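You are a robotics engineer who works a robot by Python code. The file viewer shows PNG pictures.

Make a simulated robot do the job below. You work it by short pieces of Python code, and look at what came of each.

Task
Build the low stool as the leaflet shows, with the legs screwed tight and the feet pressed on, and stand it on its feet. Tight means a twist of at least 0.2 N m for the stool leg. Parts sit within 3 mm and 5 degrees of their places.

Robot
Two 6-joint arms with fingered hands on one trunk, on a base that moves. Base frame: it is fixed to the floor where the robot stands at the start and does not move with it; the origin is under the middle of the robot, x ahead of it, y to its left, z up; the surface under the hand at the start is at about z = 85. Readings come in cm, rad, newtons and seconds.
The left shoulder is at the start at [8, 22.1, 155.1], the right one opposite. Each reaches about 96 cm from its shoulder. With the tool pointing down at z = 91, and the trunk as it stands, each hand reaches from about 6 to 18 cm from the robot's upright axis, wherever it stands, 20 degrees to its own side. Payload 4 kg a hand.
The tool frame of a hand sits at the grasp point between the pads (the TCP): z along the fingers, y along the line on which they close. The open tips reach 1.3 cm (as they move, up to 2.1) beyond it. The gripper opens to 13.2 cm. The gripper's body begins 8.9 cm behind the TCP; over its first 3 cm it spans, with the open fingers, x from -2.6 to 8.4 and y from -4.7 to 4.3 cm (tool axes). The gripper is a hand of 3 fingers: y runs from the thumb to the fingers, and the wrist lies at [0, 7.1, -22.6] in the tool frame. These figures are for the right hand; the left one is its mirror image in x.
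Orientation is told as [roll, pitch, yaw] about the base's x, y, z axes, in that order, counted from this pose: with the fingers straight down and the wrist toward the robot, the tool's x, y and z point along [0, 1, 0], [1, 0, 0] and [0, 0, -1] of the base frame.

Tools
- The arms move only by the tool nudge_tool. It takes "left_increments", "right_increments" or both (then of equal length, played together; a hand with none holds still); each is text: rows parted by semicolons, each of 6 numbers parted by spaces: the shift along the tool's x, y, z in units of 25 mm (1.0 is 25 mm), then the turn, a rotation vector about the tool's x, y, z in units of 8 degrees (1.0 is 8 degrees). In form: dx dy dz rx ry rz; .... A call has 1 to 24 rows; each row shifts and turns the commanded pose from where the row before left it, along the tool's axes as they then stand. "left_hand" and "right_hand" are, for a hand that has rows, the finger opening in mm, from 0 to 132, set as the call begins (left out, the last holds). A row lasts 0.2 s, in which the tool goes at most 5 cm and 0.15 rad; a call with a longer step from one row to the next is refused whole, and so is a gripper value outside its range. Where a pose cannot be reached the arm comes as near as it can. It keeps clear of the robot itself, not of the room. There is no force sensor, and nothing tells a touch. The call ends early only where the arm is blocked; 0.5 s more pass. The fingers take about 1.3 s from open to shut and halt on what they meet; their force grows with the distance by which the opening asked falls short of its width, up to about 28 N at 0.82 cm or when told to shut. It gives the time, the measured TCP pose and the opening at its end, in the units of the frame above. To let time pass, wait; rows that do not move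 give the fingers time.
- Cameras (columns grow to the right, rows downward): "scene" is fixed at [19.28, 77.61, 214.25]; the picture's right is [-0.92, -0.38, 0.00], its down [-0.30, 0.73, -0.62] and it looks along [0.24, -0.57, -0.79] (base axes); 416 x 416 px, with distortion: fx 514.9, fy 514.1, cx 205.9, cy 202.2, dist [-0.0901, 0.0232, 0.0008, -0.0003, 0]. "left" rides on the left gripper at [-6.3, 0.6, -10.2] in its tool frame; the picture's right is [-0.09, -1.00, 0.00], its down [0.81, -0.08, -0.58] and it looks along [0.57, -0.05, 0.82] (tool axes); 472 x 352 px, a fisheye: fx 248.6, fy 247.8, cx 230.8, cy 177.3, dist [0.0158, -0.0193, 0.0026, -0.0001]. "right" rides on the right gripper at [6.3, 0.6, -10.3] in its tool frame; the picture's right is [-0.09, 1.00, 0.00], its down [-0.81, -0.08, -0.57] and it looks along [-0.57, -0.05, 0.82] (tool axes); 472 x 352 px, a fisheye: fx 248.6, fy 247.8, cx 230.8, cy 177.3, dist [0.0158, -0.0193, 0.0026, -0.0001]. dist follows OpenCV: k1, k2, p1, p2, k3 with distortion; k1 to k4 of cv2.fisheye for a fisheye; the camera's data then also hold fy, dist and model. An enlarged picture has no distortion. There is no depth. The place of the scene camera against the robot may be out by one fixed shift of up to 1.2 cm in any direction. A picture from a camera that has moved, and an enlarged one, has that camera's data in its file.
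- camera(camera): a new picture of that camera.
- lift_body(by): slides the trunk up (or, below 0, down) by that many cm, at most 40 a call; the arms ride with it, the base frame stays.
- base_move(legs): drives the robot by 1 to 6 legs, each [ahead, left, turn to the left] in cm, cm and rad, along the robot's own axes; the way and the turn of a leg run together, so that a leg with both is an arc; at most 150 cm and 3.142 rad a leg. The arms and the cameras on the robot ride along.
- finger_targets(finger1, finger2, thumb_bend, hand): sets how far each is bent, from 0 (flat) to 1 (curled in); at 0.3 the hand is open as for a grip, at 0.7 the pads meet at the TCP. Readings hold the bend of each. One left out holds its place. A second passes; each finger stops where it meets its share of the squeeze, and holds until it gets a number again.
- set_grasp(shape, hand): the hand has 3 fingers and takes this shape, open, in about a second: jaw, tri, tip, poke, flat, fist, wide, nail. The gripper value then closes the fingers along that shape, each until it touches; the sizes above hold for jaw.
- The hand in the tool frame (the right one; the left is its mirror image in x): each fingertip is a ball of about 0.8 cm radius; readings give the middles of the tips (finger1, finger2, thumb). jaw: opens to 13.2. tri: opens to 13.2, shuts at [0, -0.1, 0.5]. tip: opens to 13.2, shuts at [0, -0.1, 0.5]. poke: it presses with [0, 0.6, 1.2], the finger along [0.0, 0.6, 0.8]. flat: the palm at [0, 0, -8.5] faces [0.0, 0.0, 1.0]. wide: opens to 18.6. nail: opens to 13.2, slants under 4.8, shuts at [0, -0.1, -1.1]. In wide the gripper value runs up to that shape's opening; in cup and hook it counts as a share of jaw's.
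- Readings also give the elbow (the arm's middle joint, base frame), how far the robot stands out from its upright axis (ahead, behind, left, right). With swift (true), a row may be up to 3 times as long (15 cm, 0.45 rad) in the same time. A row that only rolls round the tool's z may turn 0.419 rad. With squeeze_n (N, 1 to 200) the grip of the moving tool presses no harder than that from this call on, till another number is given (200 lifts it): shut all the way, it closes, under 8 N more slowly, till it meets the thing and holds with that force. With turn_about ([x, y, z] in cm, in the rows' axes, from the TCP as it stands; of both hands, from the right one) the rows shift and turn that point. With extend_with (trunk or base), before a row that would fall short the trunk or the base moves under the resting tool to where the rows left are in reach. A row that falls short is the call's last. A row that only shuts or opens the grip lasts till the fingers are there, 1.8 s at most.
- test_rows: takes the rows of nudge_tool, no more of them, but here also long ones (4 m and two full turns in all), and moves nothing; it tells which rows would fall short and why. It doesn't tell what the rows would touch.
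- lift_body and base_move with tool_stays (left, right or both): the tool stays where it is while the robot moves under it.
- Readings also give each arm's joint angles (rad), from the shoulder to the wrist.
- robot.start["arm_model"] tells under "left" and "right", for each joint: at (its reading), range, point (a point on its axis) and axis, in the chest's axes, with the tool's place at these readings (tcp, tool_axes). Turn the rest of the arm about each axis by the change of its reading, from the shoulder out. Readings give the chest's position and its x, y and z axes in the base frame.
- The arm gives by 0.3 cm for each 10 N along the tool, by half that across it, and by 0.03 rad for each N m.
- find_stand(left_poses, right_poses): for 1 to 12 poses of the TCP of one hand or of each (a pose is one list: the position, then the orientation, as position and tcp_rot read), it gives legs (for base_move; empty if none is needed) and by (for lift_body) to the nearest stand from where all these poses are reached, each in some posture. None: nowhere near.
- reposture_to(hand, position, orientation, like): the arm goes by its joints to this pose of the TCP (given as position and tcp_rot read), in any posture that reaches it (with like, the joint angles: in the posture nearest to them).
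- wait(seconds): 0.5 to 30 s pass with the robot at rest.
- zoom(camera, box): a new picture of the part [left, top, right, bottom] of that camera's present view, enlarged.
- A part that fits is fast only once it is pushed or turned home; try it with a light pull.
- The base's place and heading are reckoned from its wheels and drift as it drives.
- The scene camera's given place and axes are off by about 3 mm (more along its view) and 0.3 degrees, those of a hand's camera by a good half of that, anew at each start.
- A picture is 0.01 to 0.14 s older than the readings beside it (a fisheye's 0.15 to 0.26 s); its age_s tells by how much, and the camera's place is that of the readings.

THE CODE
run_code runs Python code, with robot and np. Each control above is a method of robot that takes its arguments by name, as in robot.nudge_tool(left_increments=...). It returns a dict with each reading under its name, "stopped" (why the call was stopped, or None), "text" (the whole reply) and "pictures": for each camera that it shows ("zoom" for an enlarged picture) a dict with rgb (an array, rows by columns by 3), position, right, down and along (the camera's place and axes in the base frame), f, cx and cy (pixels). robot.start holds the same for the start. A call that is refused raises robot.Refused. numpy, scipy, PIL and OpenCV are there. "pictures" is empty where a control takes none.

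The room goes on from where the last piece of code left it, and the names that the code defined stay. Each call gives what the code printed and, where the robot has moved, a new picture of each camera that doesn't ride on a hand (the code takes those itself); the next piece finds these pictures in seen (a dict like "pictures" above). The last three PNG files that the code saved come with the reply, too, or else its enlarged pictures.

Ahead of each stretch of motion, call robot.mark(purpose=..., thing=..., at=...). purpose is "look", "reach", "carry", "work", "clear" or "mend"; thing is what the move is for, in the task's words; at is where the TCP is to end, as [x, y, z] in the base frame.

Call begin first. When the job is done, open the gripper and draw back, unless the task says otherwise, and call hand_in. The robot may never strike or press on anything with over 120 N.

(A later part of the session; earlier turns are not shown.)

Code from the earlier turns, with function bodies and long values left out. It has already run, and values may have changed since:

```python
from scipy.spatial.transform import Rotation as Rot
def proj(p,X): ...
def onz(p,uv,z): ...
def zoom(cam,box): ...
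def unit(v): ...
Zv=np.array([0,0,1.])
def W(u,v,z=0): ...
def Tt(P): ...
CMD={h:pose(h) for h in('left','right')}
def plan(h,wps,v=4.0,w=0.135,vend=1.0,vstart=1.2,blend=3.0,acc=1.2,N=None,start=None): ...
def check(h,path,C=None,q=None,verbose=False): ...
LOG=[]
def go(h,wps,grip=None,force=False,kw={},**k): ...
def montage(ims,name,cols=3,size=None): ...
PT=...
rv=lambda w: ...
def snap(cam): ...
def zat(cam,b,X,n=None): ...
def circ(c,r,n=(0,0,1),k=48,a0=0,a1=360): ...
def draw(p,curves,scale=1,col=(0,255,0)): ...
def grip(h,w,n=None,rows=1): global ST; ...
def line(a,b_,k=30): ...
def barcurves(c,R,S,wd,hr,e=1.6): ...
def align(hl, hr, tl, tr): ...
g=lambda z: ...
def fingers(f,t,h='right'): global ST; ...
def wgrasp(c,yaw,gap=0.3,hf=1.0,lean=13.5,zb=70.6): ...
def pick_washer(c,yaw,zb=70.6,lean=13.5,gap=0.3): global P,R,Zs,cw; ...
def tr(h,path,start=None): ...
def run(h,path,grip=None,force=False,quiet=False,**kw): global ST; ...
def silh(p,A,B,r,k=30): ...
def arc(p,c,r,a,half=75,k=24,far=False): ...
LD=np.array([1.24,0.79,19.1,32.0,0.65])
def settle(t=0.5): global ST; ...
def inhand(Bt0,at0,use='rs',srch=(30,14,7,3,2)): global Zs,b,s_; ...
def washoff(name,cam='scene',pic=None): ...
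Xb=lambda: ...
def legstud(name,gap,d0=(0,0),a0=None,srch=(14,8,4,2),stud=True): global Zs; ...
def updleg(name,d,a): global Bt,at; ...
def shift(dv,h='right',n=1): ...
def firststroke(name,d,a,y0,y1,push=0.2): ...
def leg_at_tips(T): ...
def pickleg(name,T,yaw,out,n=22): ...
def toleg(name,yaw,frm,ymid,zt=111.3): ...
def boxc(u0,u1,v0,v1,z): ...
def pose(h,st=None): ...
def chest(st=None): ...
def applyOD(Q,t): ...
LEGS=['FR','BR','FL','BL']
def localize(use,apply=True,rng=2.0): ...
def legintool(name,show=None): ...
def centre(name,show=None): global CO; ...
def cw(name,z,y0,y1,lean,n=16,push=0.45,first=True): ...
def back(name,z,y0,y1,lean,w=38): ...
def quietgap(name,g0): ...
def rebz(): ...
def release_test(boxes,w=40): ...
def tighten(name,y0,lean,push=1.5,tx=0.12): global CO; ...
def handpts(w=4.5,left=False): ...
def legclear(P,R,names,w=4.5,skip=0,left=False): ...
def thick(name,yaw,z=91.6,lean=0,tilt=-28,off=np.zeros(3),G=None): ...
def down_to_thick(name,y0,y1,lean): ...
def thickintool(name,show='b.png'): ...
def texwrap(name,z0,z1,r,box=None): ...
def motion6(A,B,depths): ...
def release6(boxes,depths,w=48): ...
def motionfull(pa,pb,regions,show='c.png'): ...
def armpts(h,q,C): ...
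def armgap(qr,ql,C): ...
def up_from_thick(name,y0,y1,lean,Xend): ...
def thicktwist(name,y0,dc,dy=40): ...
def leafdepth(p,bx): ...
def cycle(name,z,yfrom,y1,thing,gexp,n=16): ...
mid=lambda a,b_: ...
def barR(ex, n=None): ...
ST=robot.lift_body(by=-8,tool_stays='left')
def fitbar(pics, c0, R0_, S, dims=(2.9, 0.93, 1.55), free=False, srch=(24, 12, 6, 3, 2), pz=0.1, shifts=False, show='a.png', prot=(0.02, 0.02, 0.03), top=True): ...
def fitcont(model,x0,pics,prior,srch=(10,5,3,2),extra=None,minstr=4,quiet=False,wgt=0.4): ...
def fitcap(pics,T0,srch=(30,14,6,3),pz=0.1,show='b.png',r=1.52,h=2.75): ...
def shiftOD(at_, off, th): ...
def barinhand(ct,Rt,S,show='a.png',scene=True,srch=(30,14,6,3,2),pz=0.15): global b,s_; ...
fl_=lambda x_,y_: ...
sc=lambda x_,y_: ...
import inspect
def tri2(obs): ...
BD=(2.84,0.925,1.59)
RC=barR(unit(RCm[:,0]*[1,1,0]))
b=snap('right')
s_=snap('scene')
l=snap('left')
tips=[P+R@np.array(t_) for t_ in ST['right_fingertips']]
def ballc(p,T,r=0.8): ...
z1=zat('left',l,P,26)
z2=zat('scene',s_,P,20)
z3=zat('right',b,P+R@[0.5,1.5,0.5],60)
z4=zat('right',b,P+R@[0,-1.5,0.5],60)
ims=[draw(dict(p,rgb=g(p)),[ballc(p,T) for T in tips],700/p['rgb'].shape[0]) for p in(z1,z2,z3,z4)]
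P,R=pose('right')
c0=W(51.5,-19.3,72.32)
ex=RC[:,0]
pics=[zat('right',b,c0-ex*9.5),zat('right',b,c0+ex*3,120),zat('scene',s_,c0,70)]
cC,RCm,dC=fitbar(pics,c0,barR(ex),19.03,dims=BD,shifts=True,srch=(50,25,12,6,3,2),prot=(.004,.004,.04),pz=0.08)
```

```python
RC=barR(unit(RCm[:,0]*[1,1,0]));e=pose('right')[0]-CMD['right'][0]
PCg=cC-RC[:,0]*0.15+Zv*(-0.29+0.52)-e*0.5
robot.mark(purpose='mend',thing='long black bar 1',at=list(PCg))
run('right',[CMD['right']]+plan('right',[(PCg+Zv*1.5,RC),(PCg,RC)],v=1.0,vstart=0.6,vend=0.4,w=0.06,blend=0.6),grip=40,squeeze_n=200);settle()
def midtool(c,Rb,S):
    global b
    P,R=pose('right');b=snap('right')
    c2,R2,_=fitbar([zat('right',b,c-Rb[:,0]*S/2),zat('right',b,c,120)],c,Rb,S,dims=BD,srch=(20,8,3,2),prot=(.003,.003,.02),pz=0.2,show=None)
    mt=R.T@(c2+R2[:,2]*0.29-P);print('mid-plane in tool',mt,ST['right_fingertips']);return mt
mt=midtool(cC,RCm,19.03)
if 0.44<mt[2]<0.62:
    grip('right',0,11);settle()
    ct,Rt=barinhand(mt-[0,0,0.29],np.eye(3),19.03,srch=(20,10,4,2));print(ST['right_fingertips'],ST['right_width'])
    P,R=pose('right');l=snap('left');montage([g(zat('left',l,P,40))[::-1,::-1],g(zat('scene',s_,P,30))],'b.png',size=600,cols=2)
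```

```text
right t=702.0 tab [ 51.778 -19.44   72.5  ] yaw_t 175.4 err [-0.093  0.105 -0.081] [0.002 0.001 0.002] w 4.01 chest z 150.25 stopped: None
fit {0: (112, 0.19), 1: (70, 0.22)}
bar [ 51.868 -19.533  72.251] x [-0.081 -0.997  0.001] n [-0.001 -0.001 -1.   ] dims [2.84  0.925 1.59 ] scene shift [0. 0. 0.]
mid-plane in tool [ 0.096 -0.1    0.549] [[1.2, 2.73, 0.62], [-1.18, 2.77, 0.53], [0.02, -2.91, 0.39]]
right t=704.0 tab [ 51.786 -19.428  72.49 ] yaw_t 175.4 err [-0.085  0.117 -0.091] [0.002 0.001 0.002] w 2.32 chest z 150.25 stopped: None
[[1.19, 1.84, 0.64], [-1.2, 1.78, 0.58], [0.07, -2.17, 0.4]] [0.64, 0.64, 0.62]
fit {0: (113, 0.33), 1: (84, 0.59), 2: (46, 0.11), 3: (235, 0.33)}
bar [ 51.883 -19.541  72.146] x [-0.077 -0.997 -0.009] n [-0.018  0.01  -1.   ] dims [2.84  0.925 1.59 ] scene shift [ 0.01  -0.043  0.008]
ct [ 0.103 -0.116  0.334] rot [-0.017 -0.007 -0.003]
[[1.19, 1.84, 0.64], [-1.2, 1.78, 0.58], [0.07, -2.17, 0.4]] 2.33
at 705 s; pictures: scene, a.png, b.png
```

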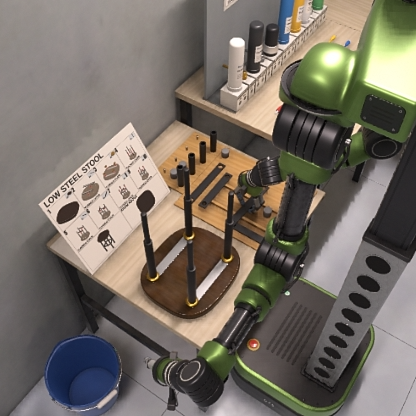

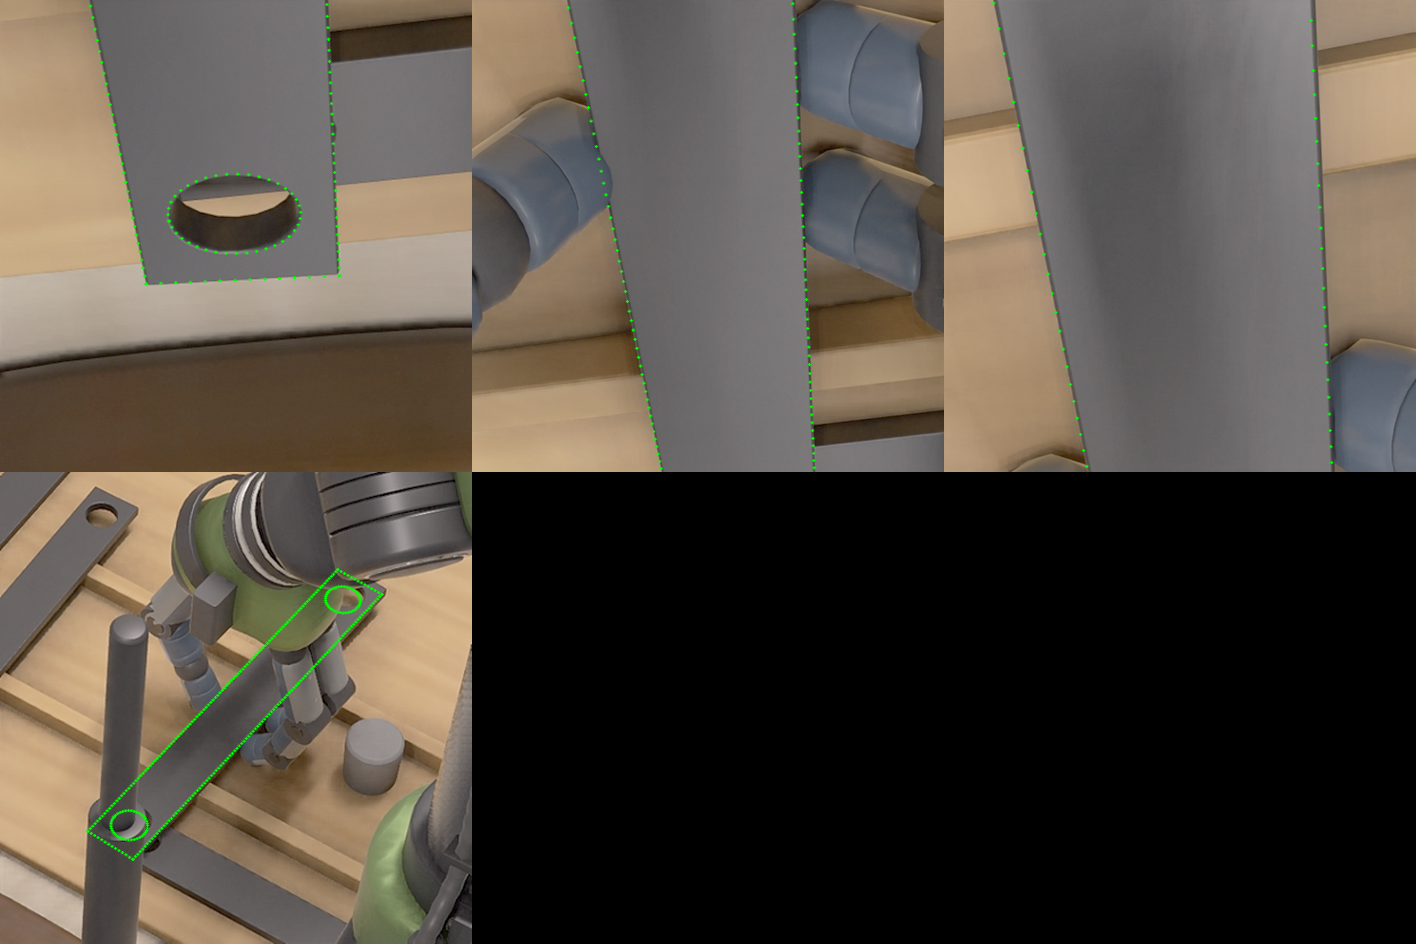

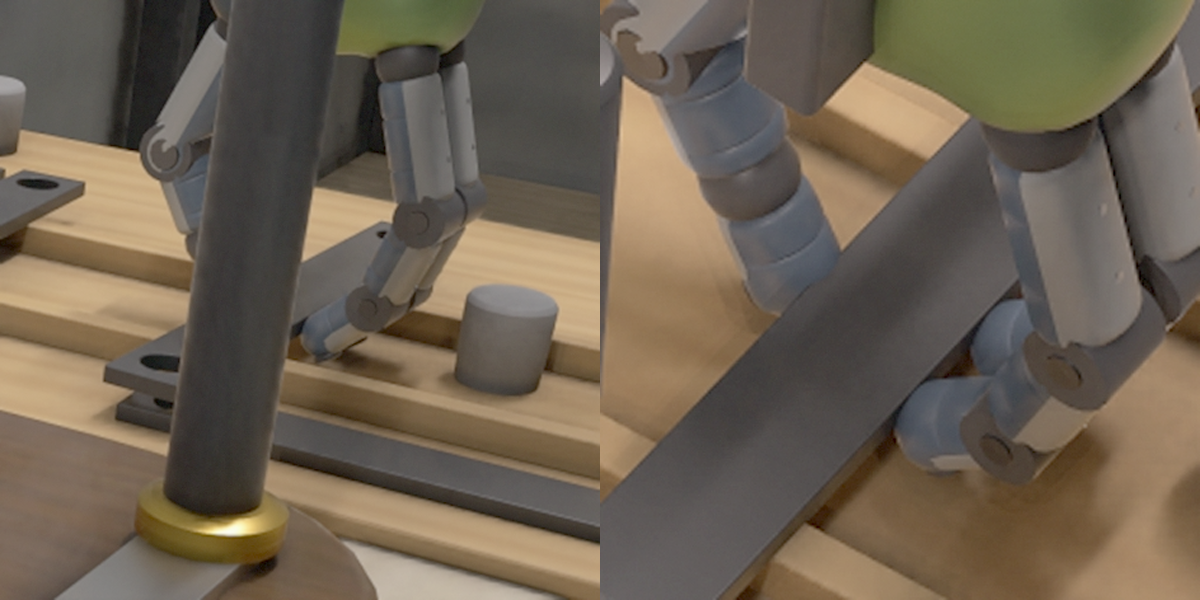

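```python
robot.mark(purpose='carry',thing='long black bar 1',at=list(np.r_[mid('FL','FR')[:2],94.2]))
P,R=CMD['right'];go('right',[(P+Zv*2,R)],v=0.8,vstart=0.4,vend=0.5)
ct,Rt=barinhand(ct,Rt,19.03,srch=(20,10,4,2),show=None);settle(1.0)
ct,Rt=barinhand(ct,Rt,19.03,srch=(12,6,3,2));print(ST['right_fingertips'],ST['right_width'])
```

```text
right t=705.6 tab [ 51.846 -19.609  74.54 ] yaw_t 175.4 err [-0.025 -0.064 -0.041] [0.004 0.001 0.002] w 2.36 chest z 150.25 stopped: None
fit {0: (70, 0.24), 1: (81, 0.17), 2: (46, 0.23), 3: (249, 0.24)}
bar [ 51.919 -20.021  74.118] x [-0.075 -0.996 -0.053] n [-0.022  0.055 -0.998] dims [2.84  0.925 1.59 ] scene shift [-0.128  0.008 -0.015]
ct [ 0.406 -0.106  0.42 ] rot [-0.025 -0.049 -0.005]
fit {0: (63, 0.07), 1: (77, 0.13), 2: (45, 0.12), 3: (244, 0.23)}
bar [ 51.937 -19.996  74.124] x [-0.075 -0.996 -0.056] n [-0.032  0.059 -0.998] dims [2.84  0.925 1.59 ] scene shift [-0.132 -0.002 -0.011]
ct [ 0.373 -0.109  0.405] rot [-0.035 -0.054 -0.006]
[[1.19, 1.84, 0.64], [-1.19, 1.92, 0.47], [0.07, -2.17, 0.4]] 2.36
at 707 s; pictures: scene, a.png
```

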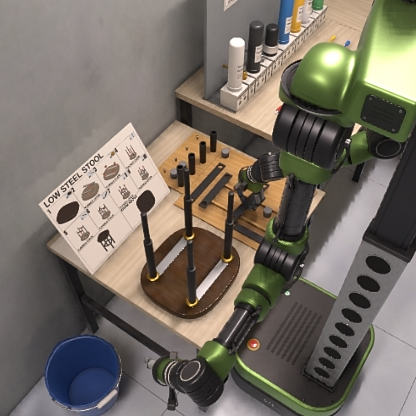

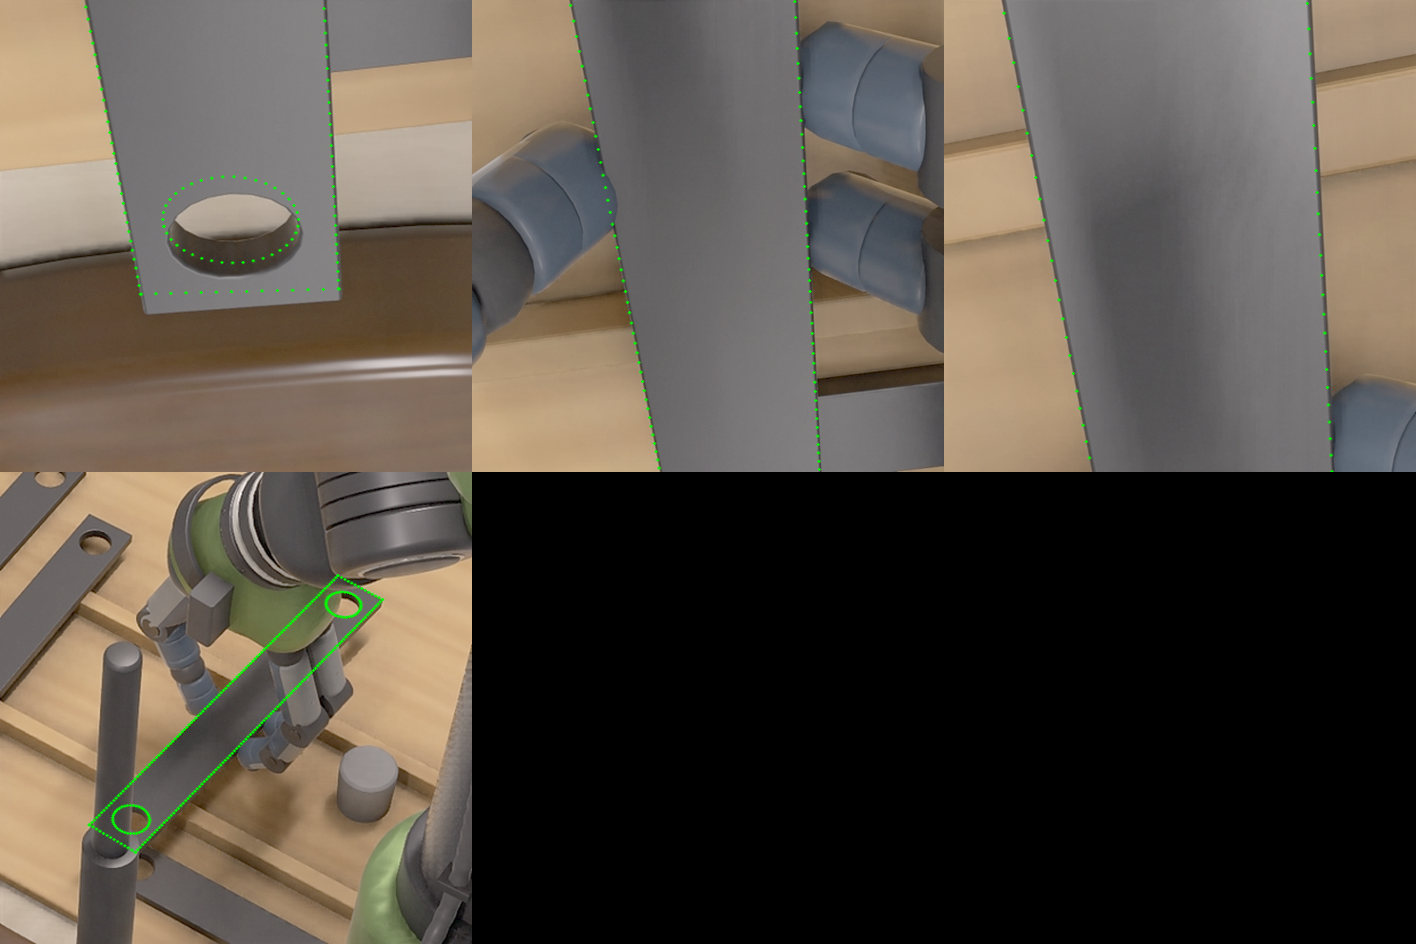

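```python
ct,Rt=barinhand(np.array([0.1,-0.11,0.38]),rv([-0.035,-0.06,-0.005]),19.03,srch=(8,4,2,2),show=None)
za=zoom('right',[205,205,275,275])['rgb'];settle(1.0);zb=zoom('right',[205,205,275,275])['rgb']
ct,Rt=barinhand(ct,Rt,19.03,srch=(6,3,2));print(ST['right_fingertips'],ST['right_width'],ST['clock'])
montage([za,zb,np.clip((zb.astype(float)-za)*3+128,0,255).astype(np.uint8)],'b.png',size=472)
```

```text
fit {0: (97, 0.32), 1: (80, 0.47), 2: (46, 0.04), 3: (237, 0.24)}
bar [ 51.933 -19.884  74.184] x [-0.072 -0.995 -0.066] n [-0.028  0.068 -0.997] dims [2.84  0.925 1.59 ] scene shift [-0.151 -0.025 -0.008]
ct [ 0.261 -0.096  0.346] rot [-0.032 -0.064 -0.009]
fit {0: (102, 0.28), 1: (78, 0.22), 2: (46, 0.19), 3: (238, 0.21)}
bar [ 51.916 -19.862  74.272] x [-0.075 -0.996 -0.056] n [-0.027  0.058 -0.998] dims [2.84  0.925 1.59 ] scene shift [-0.164 -0.025 -0.011]
ct [ 0.24  -0.077  0.257] rot [-0.03  -0.054 -0.006]
[[1.19, 1.84, 0.64], [-1.19, 1.92, 0.47], [0.07, -2.17, 0.4]] 2.36 707.6
at 708 s; pictures: scene, a.png, b.png
```

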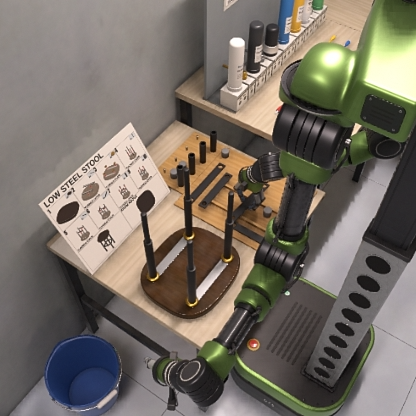

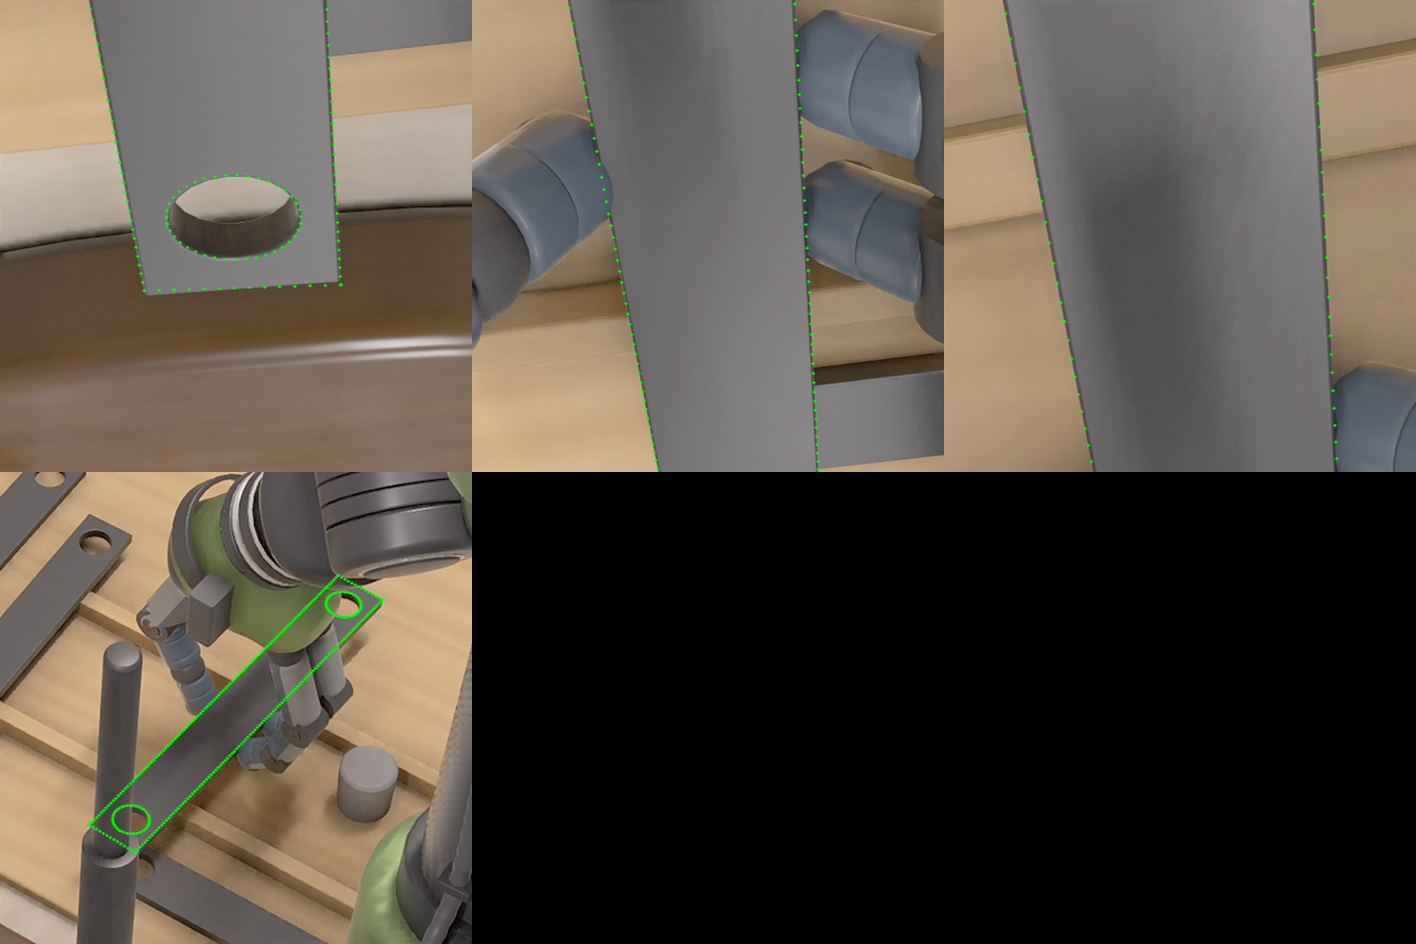

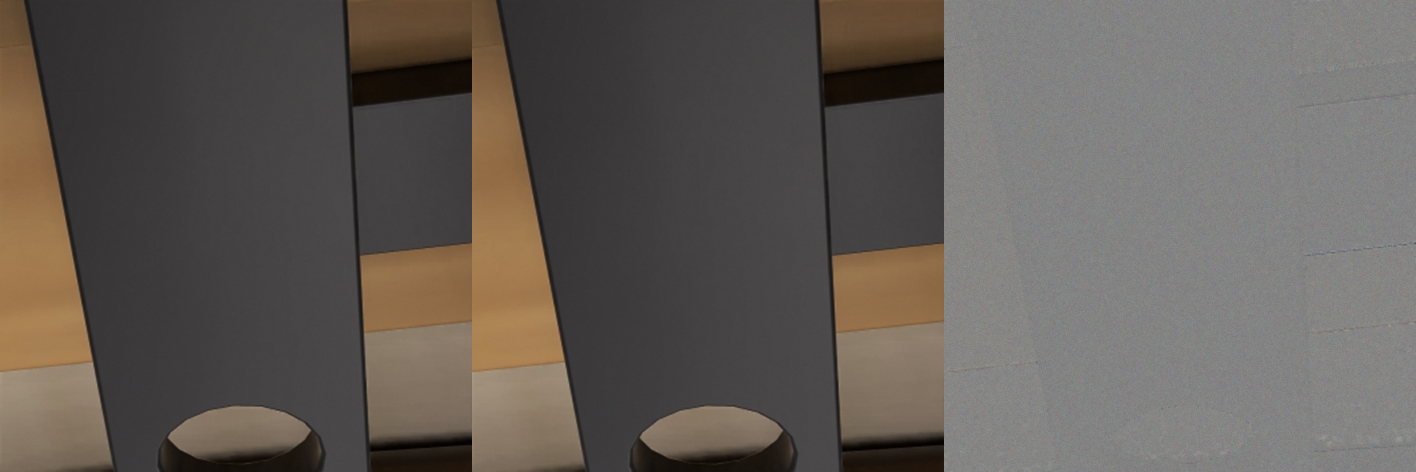

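```python
ZT=106.3
TOP=lambda n:np.r_[PT[n][:2],ZT]
def barpose(nl,nr,ztop,ct,Rt,off=np.zeros(3)):
    # tool pose that puts the bar's top face level at ztop, hole at -x over nl, hole at +x over nr
    Rb=barR(unit((PT[nr]-PT[nl])*[1,1,0]));R=Rb@Rt.T;c=np.r_[mid(nl,nr)[:2],ztop]+off;return c-R@ct,R
ct=np.array([0.24,-0.085,0.3]);Rt=rv([-0.03,-0.057,-0.007])
Ph,Rh=barpose('FL','FR',ZT+1.5,ct,Rt);P,R=CMD['right']
path=plan('right',[(W(50,-18,99),Rh),(W(48,-12,110.3),Rh),(Ph+Zv*2.0,Rh),(Ph,Rh)],v=3.4,vstart=0.8,vend=0.6,blend=3.5,acc=0.8)
print(len(path),check('right',path),tr('right',path))
for P_,R_ in path: print(Tt(P_).round(1),end='')
if check('right',path)[0]>0.04:
    run('right',path);settle()
    b=snap('right');s_=snap('scene');l=snap('left');cb=pose('right')[0]
    montage([g(b),g(zat('scene',s_,cb-[0,0,3],100)),g(zat('left',l,cb-[0,0,5],140))[::-1,::-1]],'a.png',size=600,cols=3)
```

```text
22 (0.127, 0.12, array([-1.264,  0.348,  0.   ,  1.755, -0.734, -1.824, -2.175])) (True, 'every row is in reach')
[ 51.8 -19.5  75.7][ 51.6 -19.4  77.6][ 51.4 -19.2  80.3][ 51.2 -19.   83.5][ 50.9 -18.8  86.8][ 50.7 -18.6  90.1][ 50.4 -18.4  93.4][ 50.2 -18.1  96.6][ 49.8 -17.4  99.8][ 49.3 -16.  102.8][ 48.8 -14.5 105.7][ 48.3 -12.8 108.5][ 47.9 -10.1 110.1][ 47.6  -6.8 110.3][ 47.3  -3.5 110.2][ 47.   -0.2 110.2][ 46.7   3.1 110.2][ 46.4   6.4 110.1][ 46.2   9.5 110.1][ 46.   12.  110.1][ 45.9  13.  109. ][ 45.9  13.  108.1]right t=712.4 tab [ 45.781  13.122 107.91 ] yaw_t 178.8 err [-0.092  0.108 -0.173] [ 0.004 -0.001  0.001] w 2.43 chest z 150.25 stopped: None
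at 713 s; pictures: scene, a.png
```

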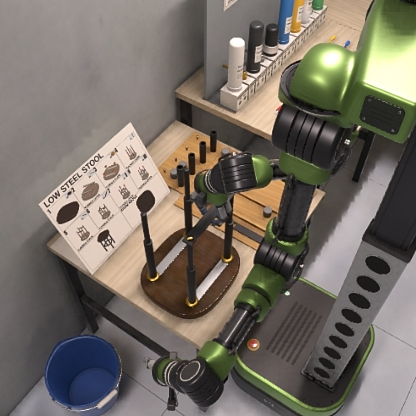

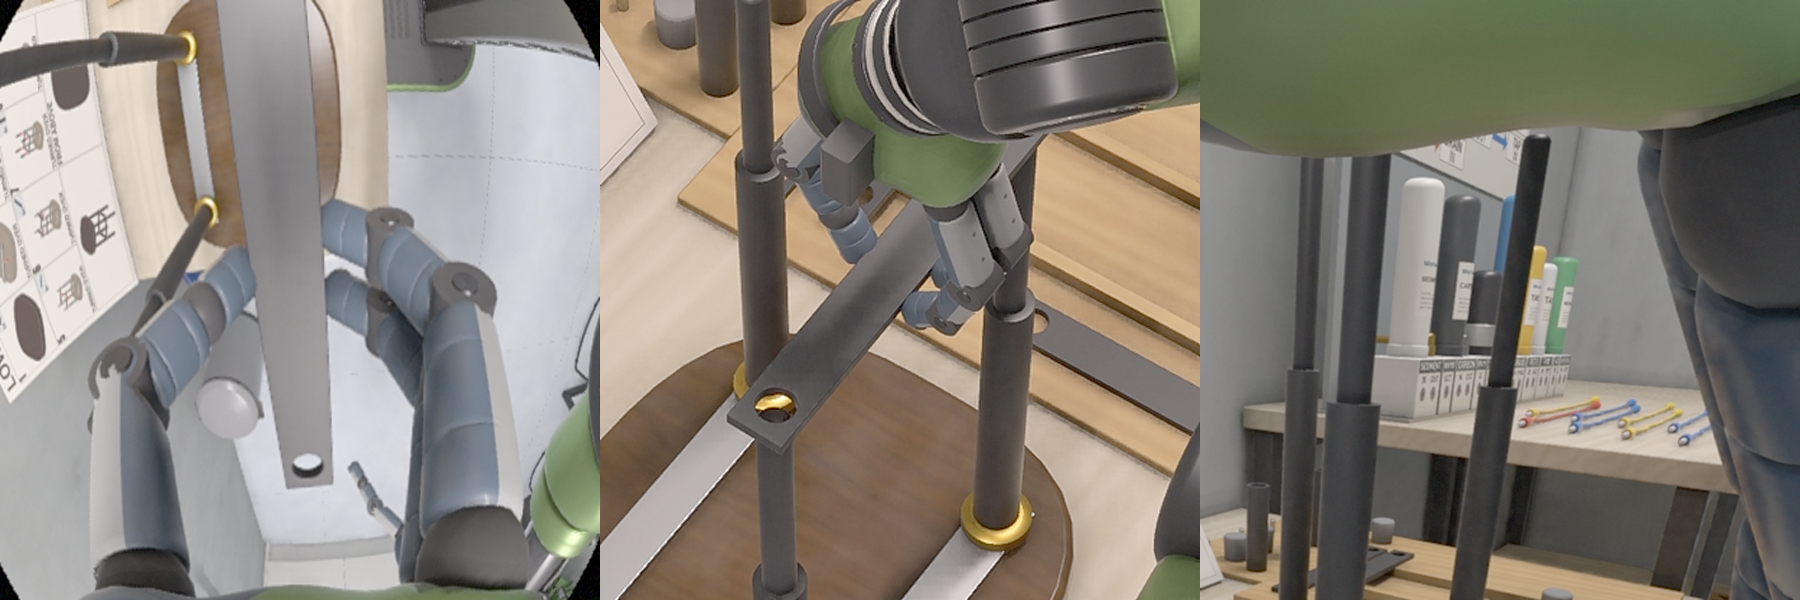

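```python
ZS=74.3+LD[2]
def legmodel(p,n,xs,parts):
    c0=np.mean([PT[k] for k in LEGS],0);Q=rv([xs[3],xs[4],xs[2]]);f=lambda z_:c0+Q@(np.r_[PT[n][:2],z_]-c0)+[xs[0],xs[1],0];a=Q[:,2];cs=[]
    for pt in parts:
        if pt[0]=='K': cs+=silh(p,f(pt[1]),f(pt[2]),LD[0],30)
        if pt[0]=='T': cs+=silh(p,f(pt[1]),f(pt[2]),LD[1],30)
        if pt[0]=='S': cs.append(arc(p,f(ZS+xs[5]),LD[0]-0.02,a,100,24))
        if pt[0]=='O': cs.append(circ(f(ZT+xs[5]),LD[4],a,30))
    return cs
def legtop(n,xs):
    c0=np.mean([PT[k] for k in LEGS],0);return c0+rv([xs[3],xs[4],xs[2]])@(TOP(n)+[0,0,xs[5]]-c0)+[xs[0],xs[1],0]
def barover(nl,nr,S,ct,Rt,rlegs,slegs,srch=(16,8,4,2),barscene=None):
    global b,s_
    P,R=pose('right');c0=P+R@ct;R0_=R@Rt;e_=R0_[:,0];b=snap('right');s_=snap('scene')
    V_=[('r',zat('right',b,c0-e_*S/2),'bar'),('r',zat('right',b,c0-e_*1.5,130),'bar'),('r',zat('right',b,c0+e_*3,100),'bar'),('s',zat('scene',s_,c0-e_*S/2 if barscene is None else c0+e_*barscene,40),'bar'),('s',zat('scene',s_,c0,80),'bar')]
    V_+=[('r',zat('right',b,np.r_[PT[n][:2],z_],100),(n,pr)) for n,z_,pr in rlegs]+[('s',zat('scene',s_,np.r_[PT[n][:2],z_],60),(n,pr)) for n,z_,pr in slegs]
    Cr=b['position']
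    def tf(x,C): return (C-Cr)@rv(x[15:18]).T+Cr+x[12:15]     # world -> as the right camera's readings have it
    def model(x,k):
        c,p,w_=V_[k]
        if w_=='bar': cs=barcurves(c0+x[:3],R0_@rv(x[3:6]),S,*BD);return cs if c=='r' else [(C-Cr-x[12:15])@rv(x[15:18])+Cr for C in cs]
        cs=legmodel(p,w_[0],x[6:12],w_[1]);return [tf(x,C) for C in cs] if c=='r' else cs
    pics=[v_[1] for v_ in V_]
    x=fitcont(model,np.zeros(18),pics,np.array([.15,.15,.12,.03,.03,.02, .1,.1,.005,.003,.003,.1, .3,.3,.15,.004,.004,.006]),srch=srch,minstr=3)
    montage([draw(dict(p,rgb=g(p)),model(x,k),400/p['rgb'].shape[0]) for k,p in enumerate(pics)],'a.png',size=400,cols=4)
    c=c0+x[:3];Rb=R0_@rv(x[3:6]);tl,tr_=[tf(x,legtop(n,x[6:12])) for n in(nl,nr)];hl,hr=c-Rb[:,0]*S/2,c+Rb[:,0]*S/2
    print('ct',R.T@(c-P),'rot',Rot.from_matrix(R.T@Rb).as_rotvec(),'stool',x[6:12],'cam',Tt(x[12:15]),Tt(x[15:18]))
    print('hole-top L',Tt(hl-tl),'R',Tt(hr-tr_),'normal',Tt(Rb[:,2]));return hl,hr,tl,tr_,Rb,R.T@(c-P),R.T@Rb
RL=[('BR',92,[('K',80,92.8),('T',95.5,101),('S',)]),('BL',84,[('K',77,90)])]
SL_=[('FL',96,[('K',84,92.8),('T',95,103),('S',)]),('FR',90,[('K',78,92.8),('T',95,97),('S',)]),('BL',99,[('K',88,92.8),('T',95,105.5),('S',),('O',)])]
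o=barover('FL','FR',19.0,ct,Rt,RL,SL_)
```

```text
fit {0: (105, 0.34), 1: (79, 0.52), 2: (45, 0.29), 3: (110, 0.32), 4: (219, 0.43), 5: (144, 0.23), 6: (60, 0.22), 7: (140, 0.44), 8: (126, 0.22), 9: (172, 0.25)}
ct [ 0.195 -0.106  0.357] rot [-0.042 -0.065 -0.019] stool [ 0.017 -0.054  0.     0.001  0.    -0.009] cam [-0.088 -0.022  0.083] [-0.001 -0.001 -0.   ]
hole-top L [-0.147  0.3    1.303] R [0.1   0.239 1.066] normal [-0.012  0.012 -1.   ]
at 713 s; pictures: a.png
```

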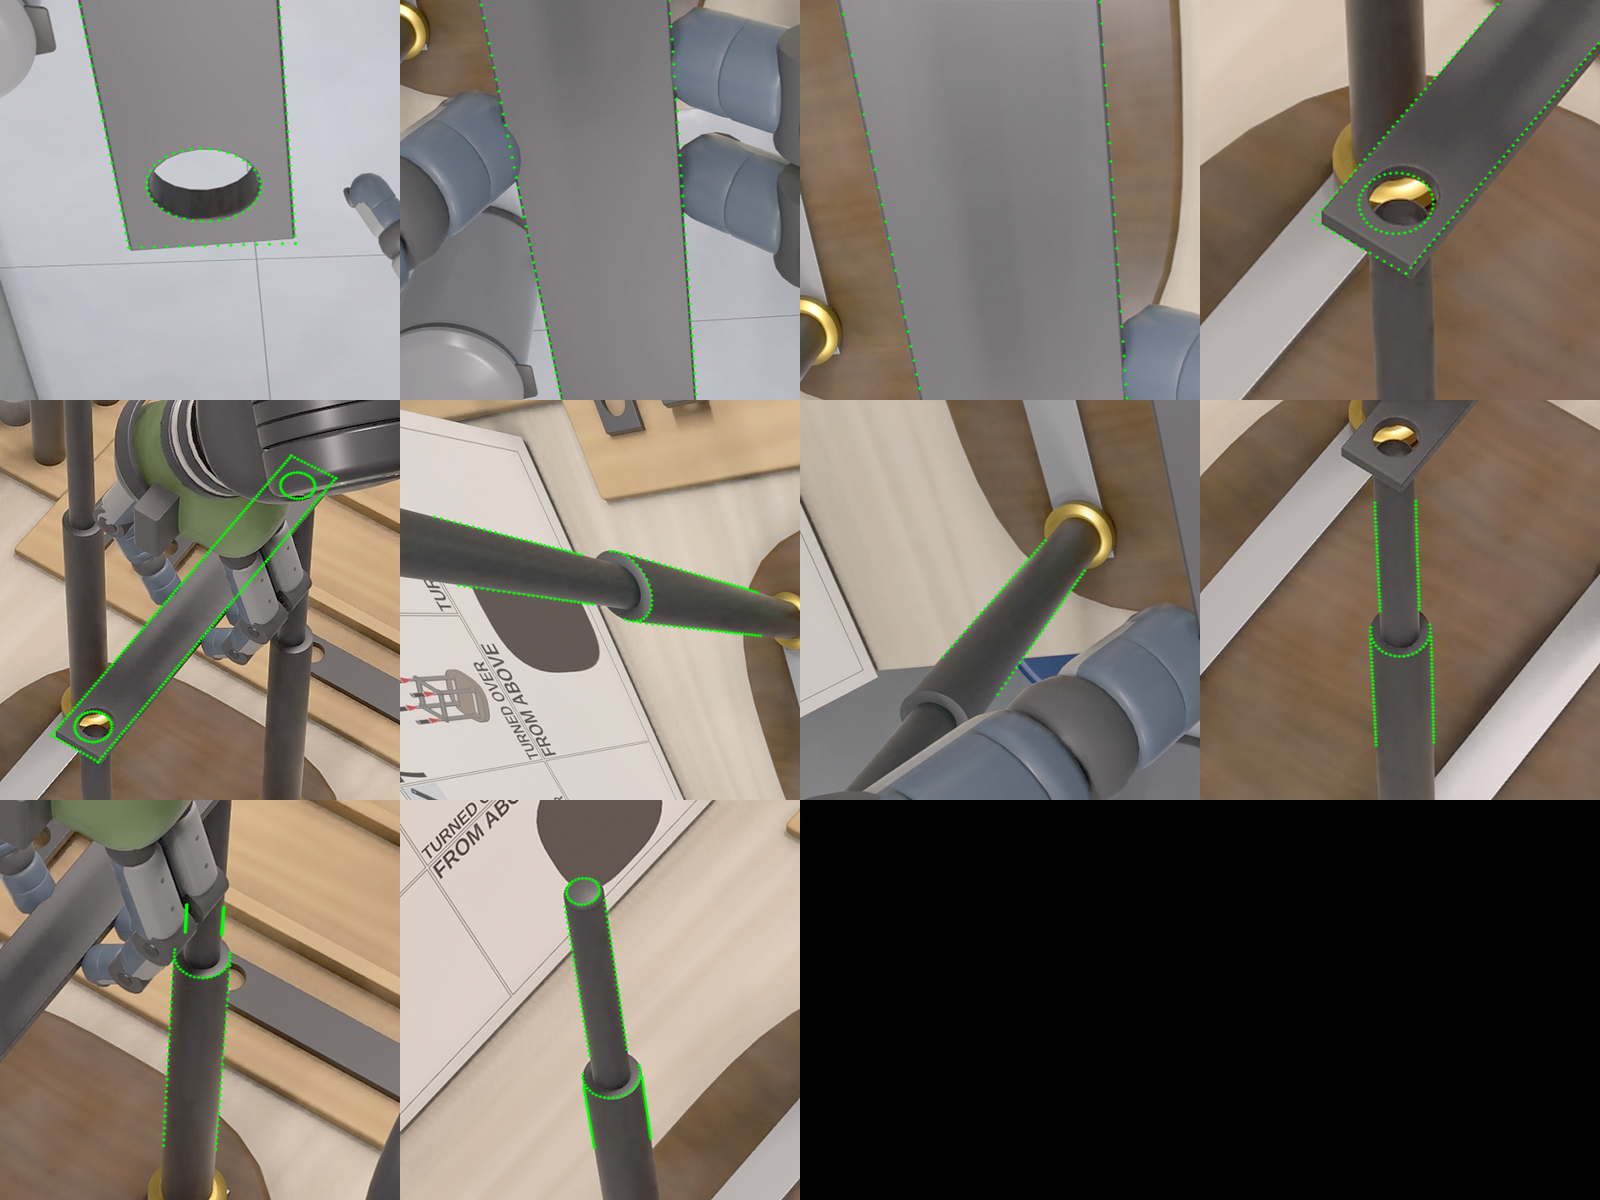

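```python
TH=0.58
def barcurves3(p,c,R,S,wd,hr,e):
    L=S/2+e;f=lambda x,y,z_=0:c+R[:,0]*x+R[:,1]*y+R[:,2]*z_;o=R.T@(p['position']-c);cs=[]
    for sg in(-1,1):
        z_=TH if sg*o[1]>wd/2+0.5 else 0;cs.append(line(f(-L+.1,sg*wd/2,z_),f(L-.1,sg*wd/2,z_),110))
        z_=TH if sg*o[0]>L+0.5 else 0;cs.append(line(f(sg*L,-wd/2+.1,z_),f(sg*L,wd/2-.1,z_),24))
        h=f(sg*S/2,0);cs.append(circ(h,hr,R[:,2],60))
        dv=p['position']-h;dz=-dv@R[:,2];dh=dv+R[:,2]*dz;sft=TH*np.linalg.norm(dh)/dz
        if sft<1.5*hr:
            a=np.arccos(sft/2/hr)*0.85;e1=-unit(dh);e2=np.cross(R[:,2],e1);t=np.linspace(-a,a,24)
            cs.append(h+R[:,2]*TH+hr*(np.outer(np.cos(t),e1)+np.outer(np.sin(t),e2)))
        else: cs.append(circ(h,hr,R[:,2],3))
    return cs
src=inspect.getsource(barover).replace("barcurves(c0+x[:3],R0_@rv(x[3:6]),S,*BD)","barcurves3(p,c0+x[:3],R0_@rv(x[3:6]),S,*BD)");exec(src);BAROVER=src
o=barover('FL','FR',19.0,o[5],rv([-0.02,-0.065,-0.015]),RL,SL_,srch=(10,6,3,2))
```

```text
fit {0: (153, 0.46), 1: (79, 0.27), 2: (47, 0.24), 3: (187, 0.69), 4: (308, 0.46), 5: (133, 0.22), 6: (60, 0.05), 7: (141, 0.49), 8: (126, 0.24), 9: (172, 0.22)}
ct [ 0.269 -0.107  0.385] rot [-0.025 -0.071 -0.019] stool [ 0.019 -0.055 -0.     0.001  0.    -0.039] cam [-0.091  0.126 -0.008] [-0.002  0.001 -0.006]
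hole-top L [-0.226  0.11   1.454] R [0.145 0.049 1.117] normal [ 0.006  0.018 -1.   ]
at 713 s; pictures: a.png
```

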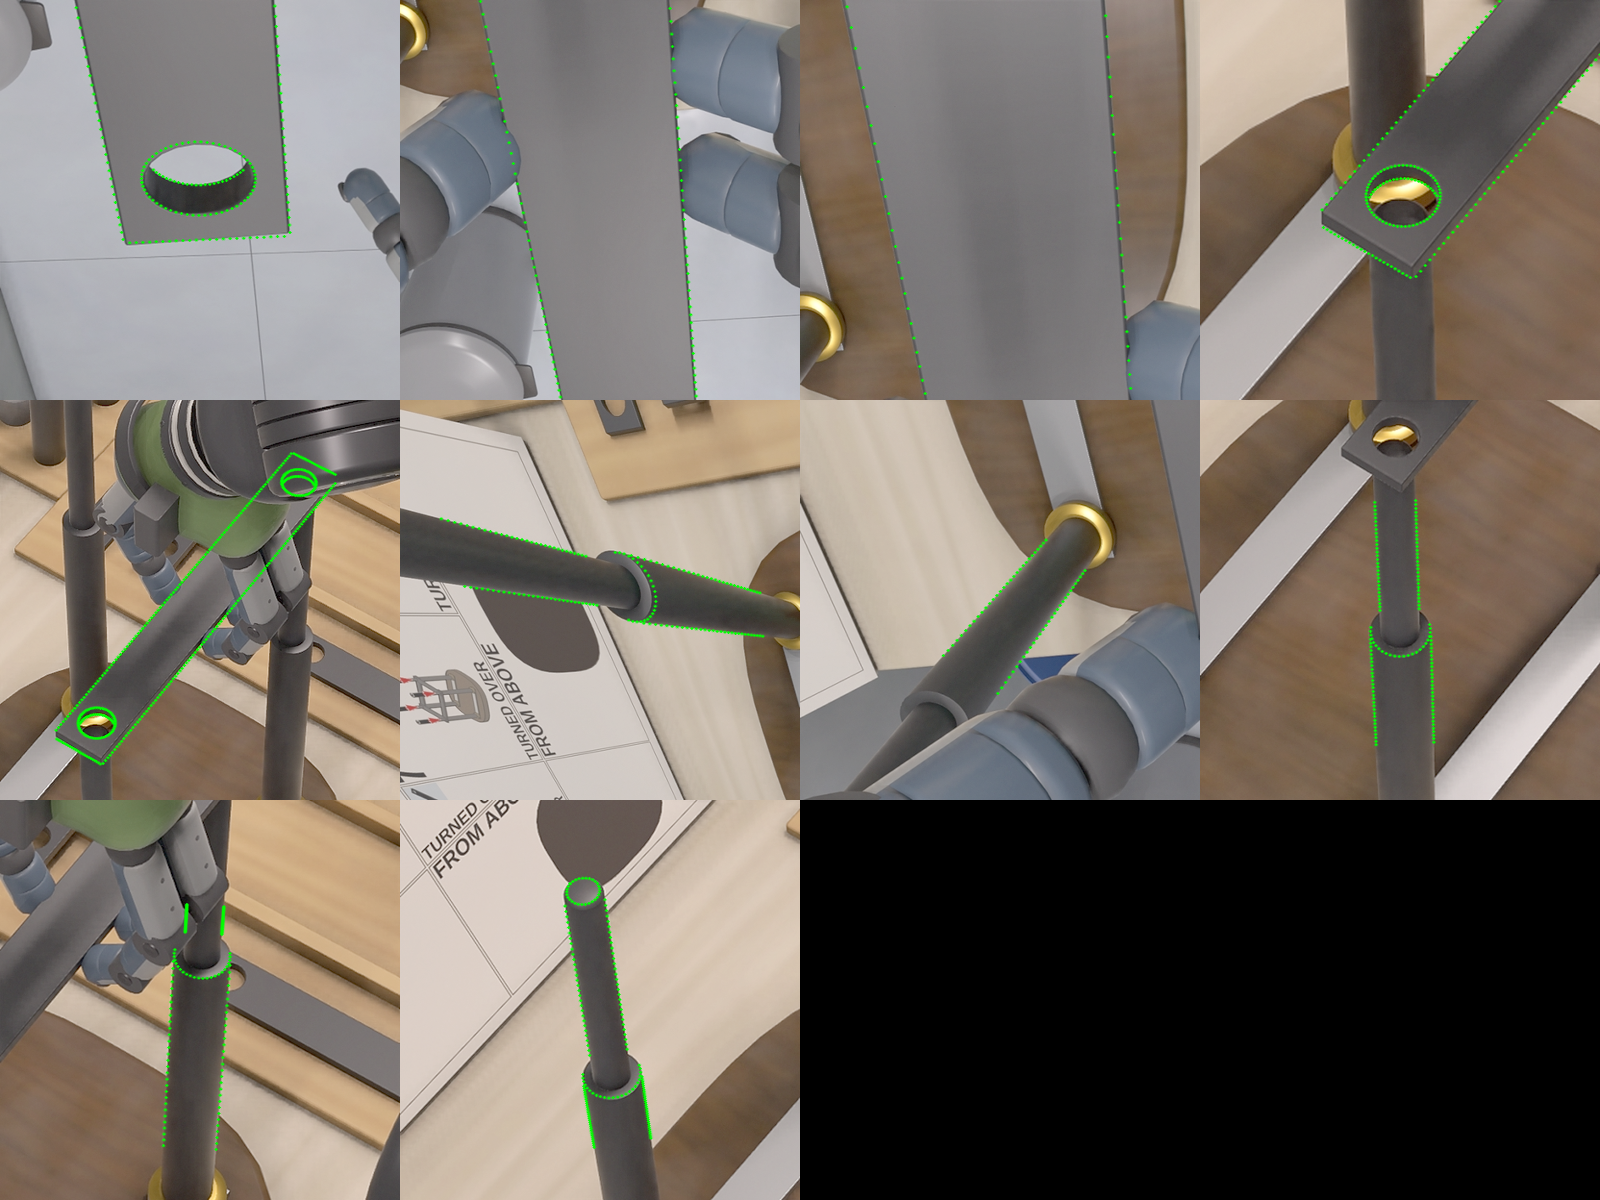

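```python
def baralign(o,h):
    hl,hr,tl,tr_=o[:4];e=pose('right')[0]-CMD['right'][0];return align(hl-e,hr-e,tl-e+Zv*h,tr_-e+Zv*h)
go('right',[baralign(o,0.9)],v=0.4,vstart=0.4,vend=0.3,w=0.02);settle()
o=barover('FL','FR',19.0,o[5],o[6],RL,SL_,srch=(10,6,3,2))
```

```text
right t=714.1 tab [ 46.031  13.054 107.53 ] yaw_t 177.6 err [ 0.112  0.111 -0.163] [-0.001 -0.003 -0.   ] w 2.43 chest z 150.25 stopped: None
fit {0: (143, 0.44), 1: (78, 0.29), 2: (46, 0.25), 3: (185, 0.68), 4: (312, 0.29), 5: (136, 0.24), 6: (59, 0.24), 7: (140, 0.47), 8: (131, 0.26), 9: (172, 0.25)}
ct [ 0.3   -0.108  0.366] rot [-0.037 -0.071 -0.019] stool [ 0.02  -0.057 -0.     0.001 -0.    -0.026] cam [-0.033  0.183  0.021] [-0.002 -0.    -0.006]
hole-top L [ 0.099 -0.077  0.912] R [ 0.08  -0.136  0.994] normal [-0.005 -0.005 -1.   ]
at 715 s; pictures: scene, a.png
```

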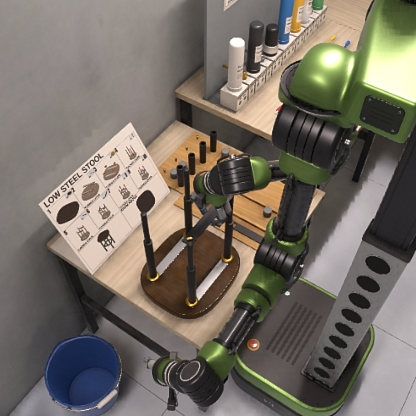

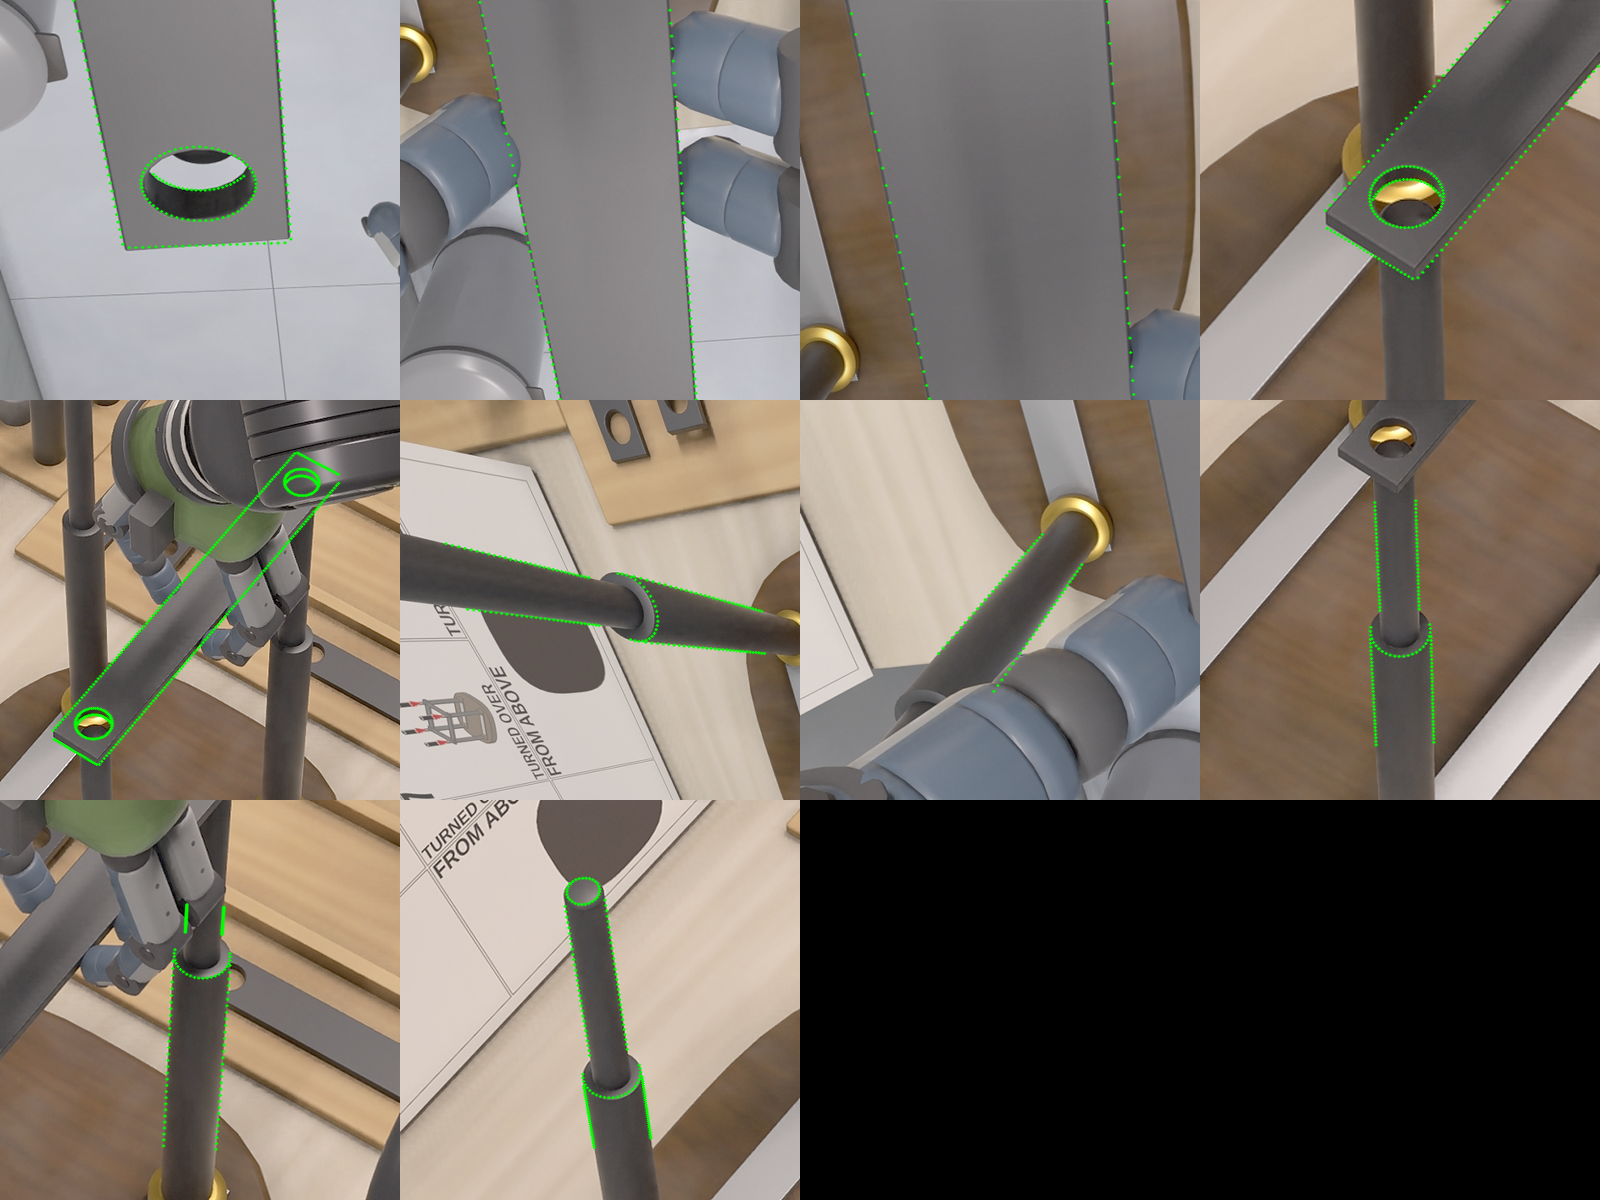

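```python
dl=-((o[0]-o[2])+(o[1]-o[3]))/2*[1,1,0];P,R=CMD['right']
run('right',[(P+dl*f1-Zv*dz,R) for f1,dz in((1,0.1),(1,0.4),(1,0.75),(1,1.2),(1,1.7))]);settle()
def ends(nl,nr):
    global b,s_,l
    b=snap('right');s_=snap('scene');l=snap('left');z_=pose('right')[0][2]-0.3
    montage([g(zat('right',b,np.r_[PT[nl][:2],z_])),g(zat('scene',s_,np.r_[PT[nl][:2],z_],40)),g(zat('scene',s_,np.r_[PT[nr][:2],z_],40)),g(zat('left',l,np.r_[PT[nr][:2],z_-1],60))[::-1,::-1]],'b.png',size=400,cols=4)
ends('FL','FR');print(ST['right_fingertips'])
```

```text
right t=716.1 tab [ 45.76   12.984 105.98 ] yaw_t 177.6 err [-0.07  -0.066 -0.013] [-0.003 -0.003 -0.   ] w 2.43 chest z 150.25 stopped: None
[[1.19, 1.81, 0.46], [-1.22, 1.81, 0.48], [0.07, -2.17, 0.4]]
at 717 s; pictures: scene, b.png
```

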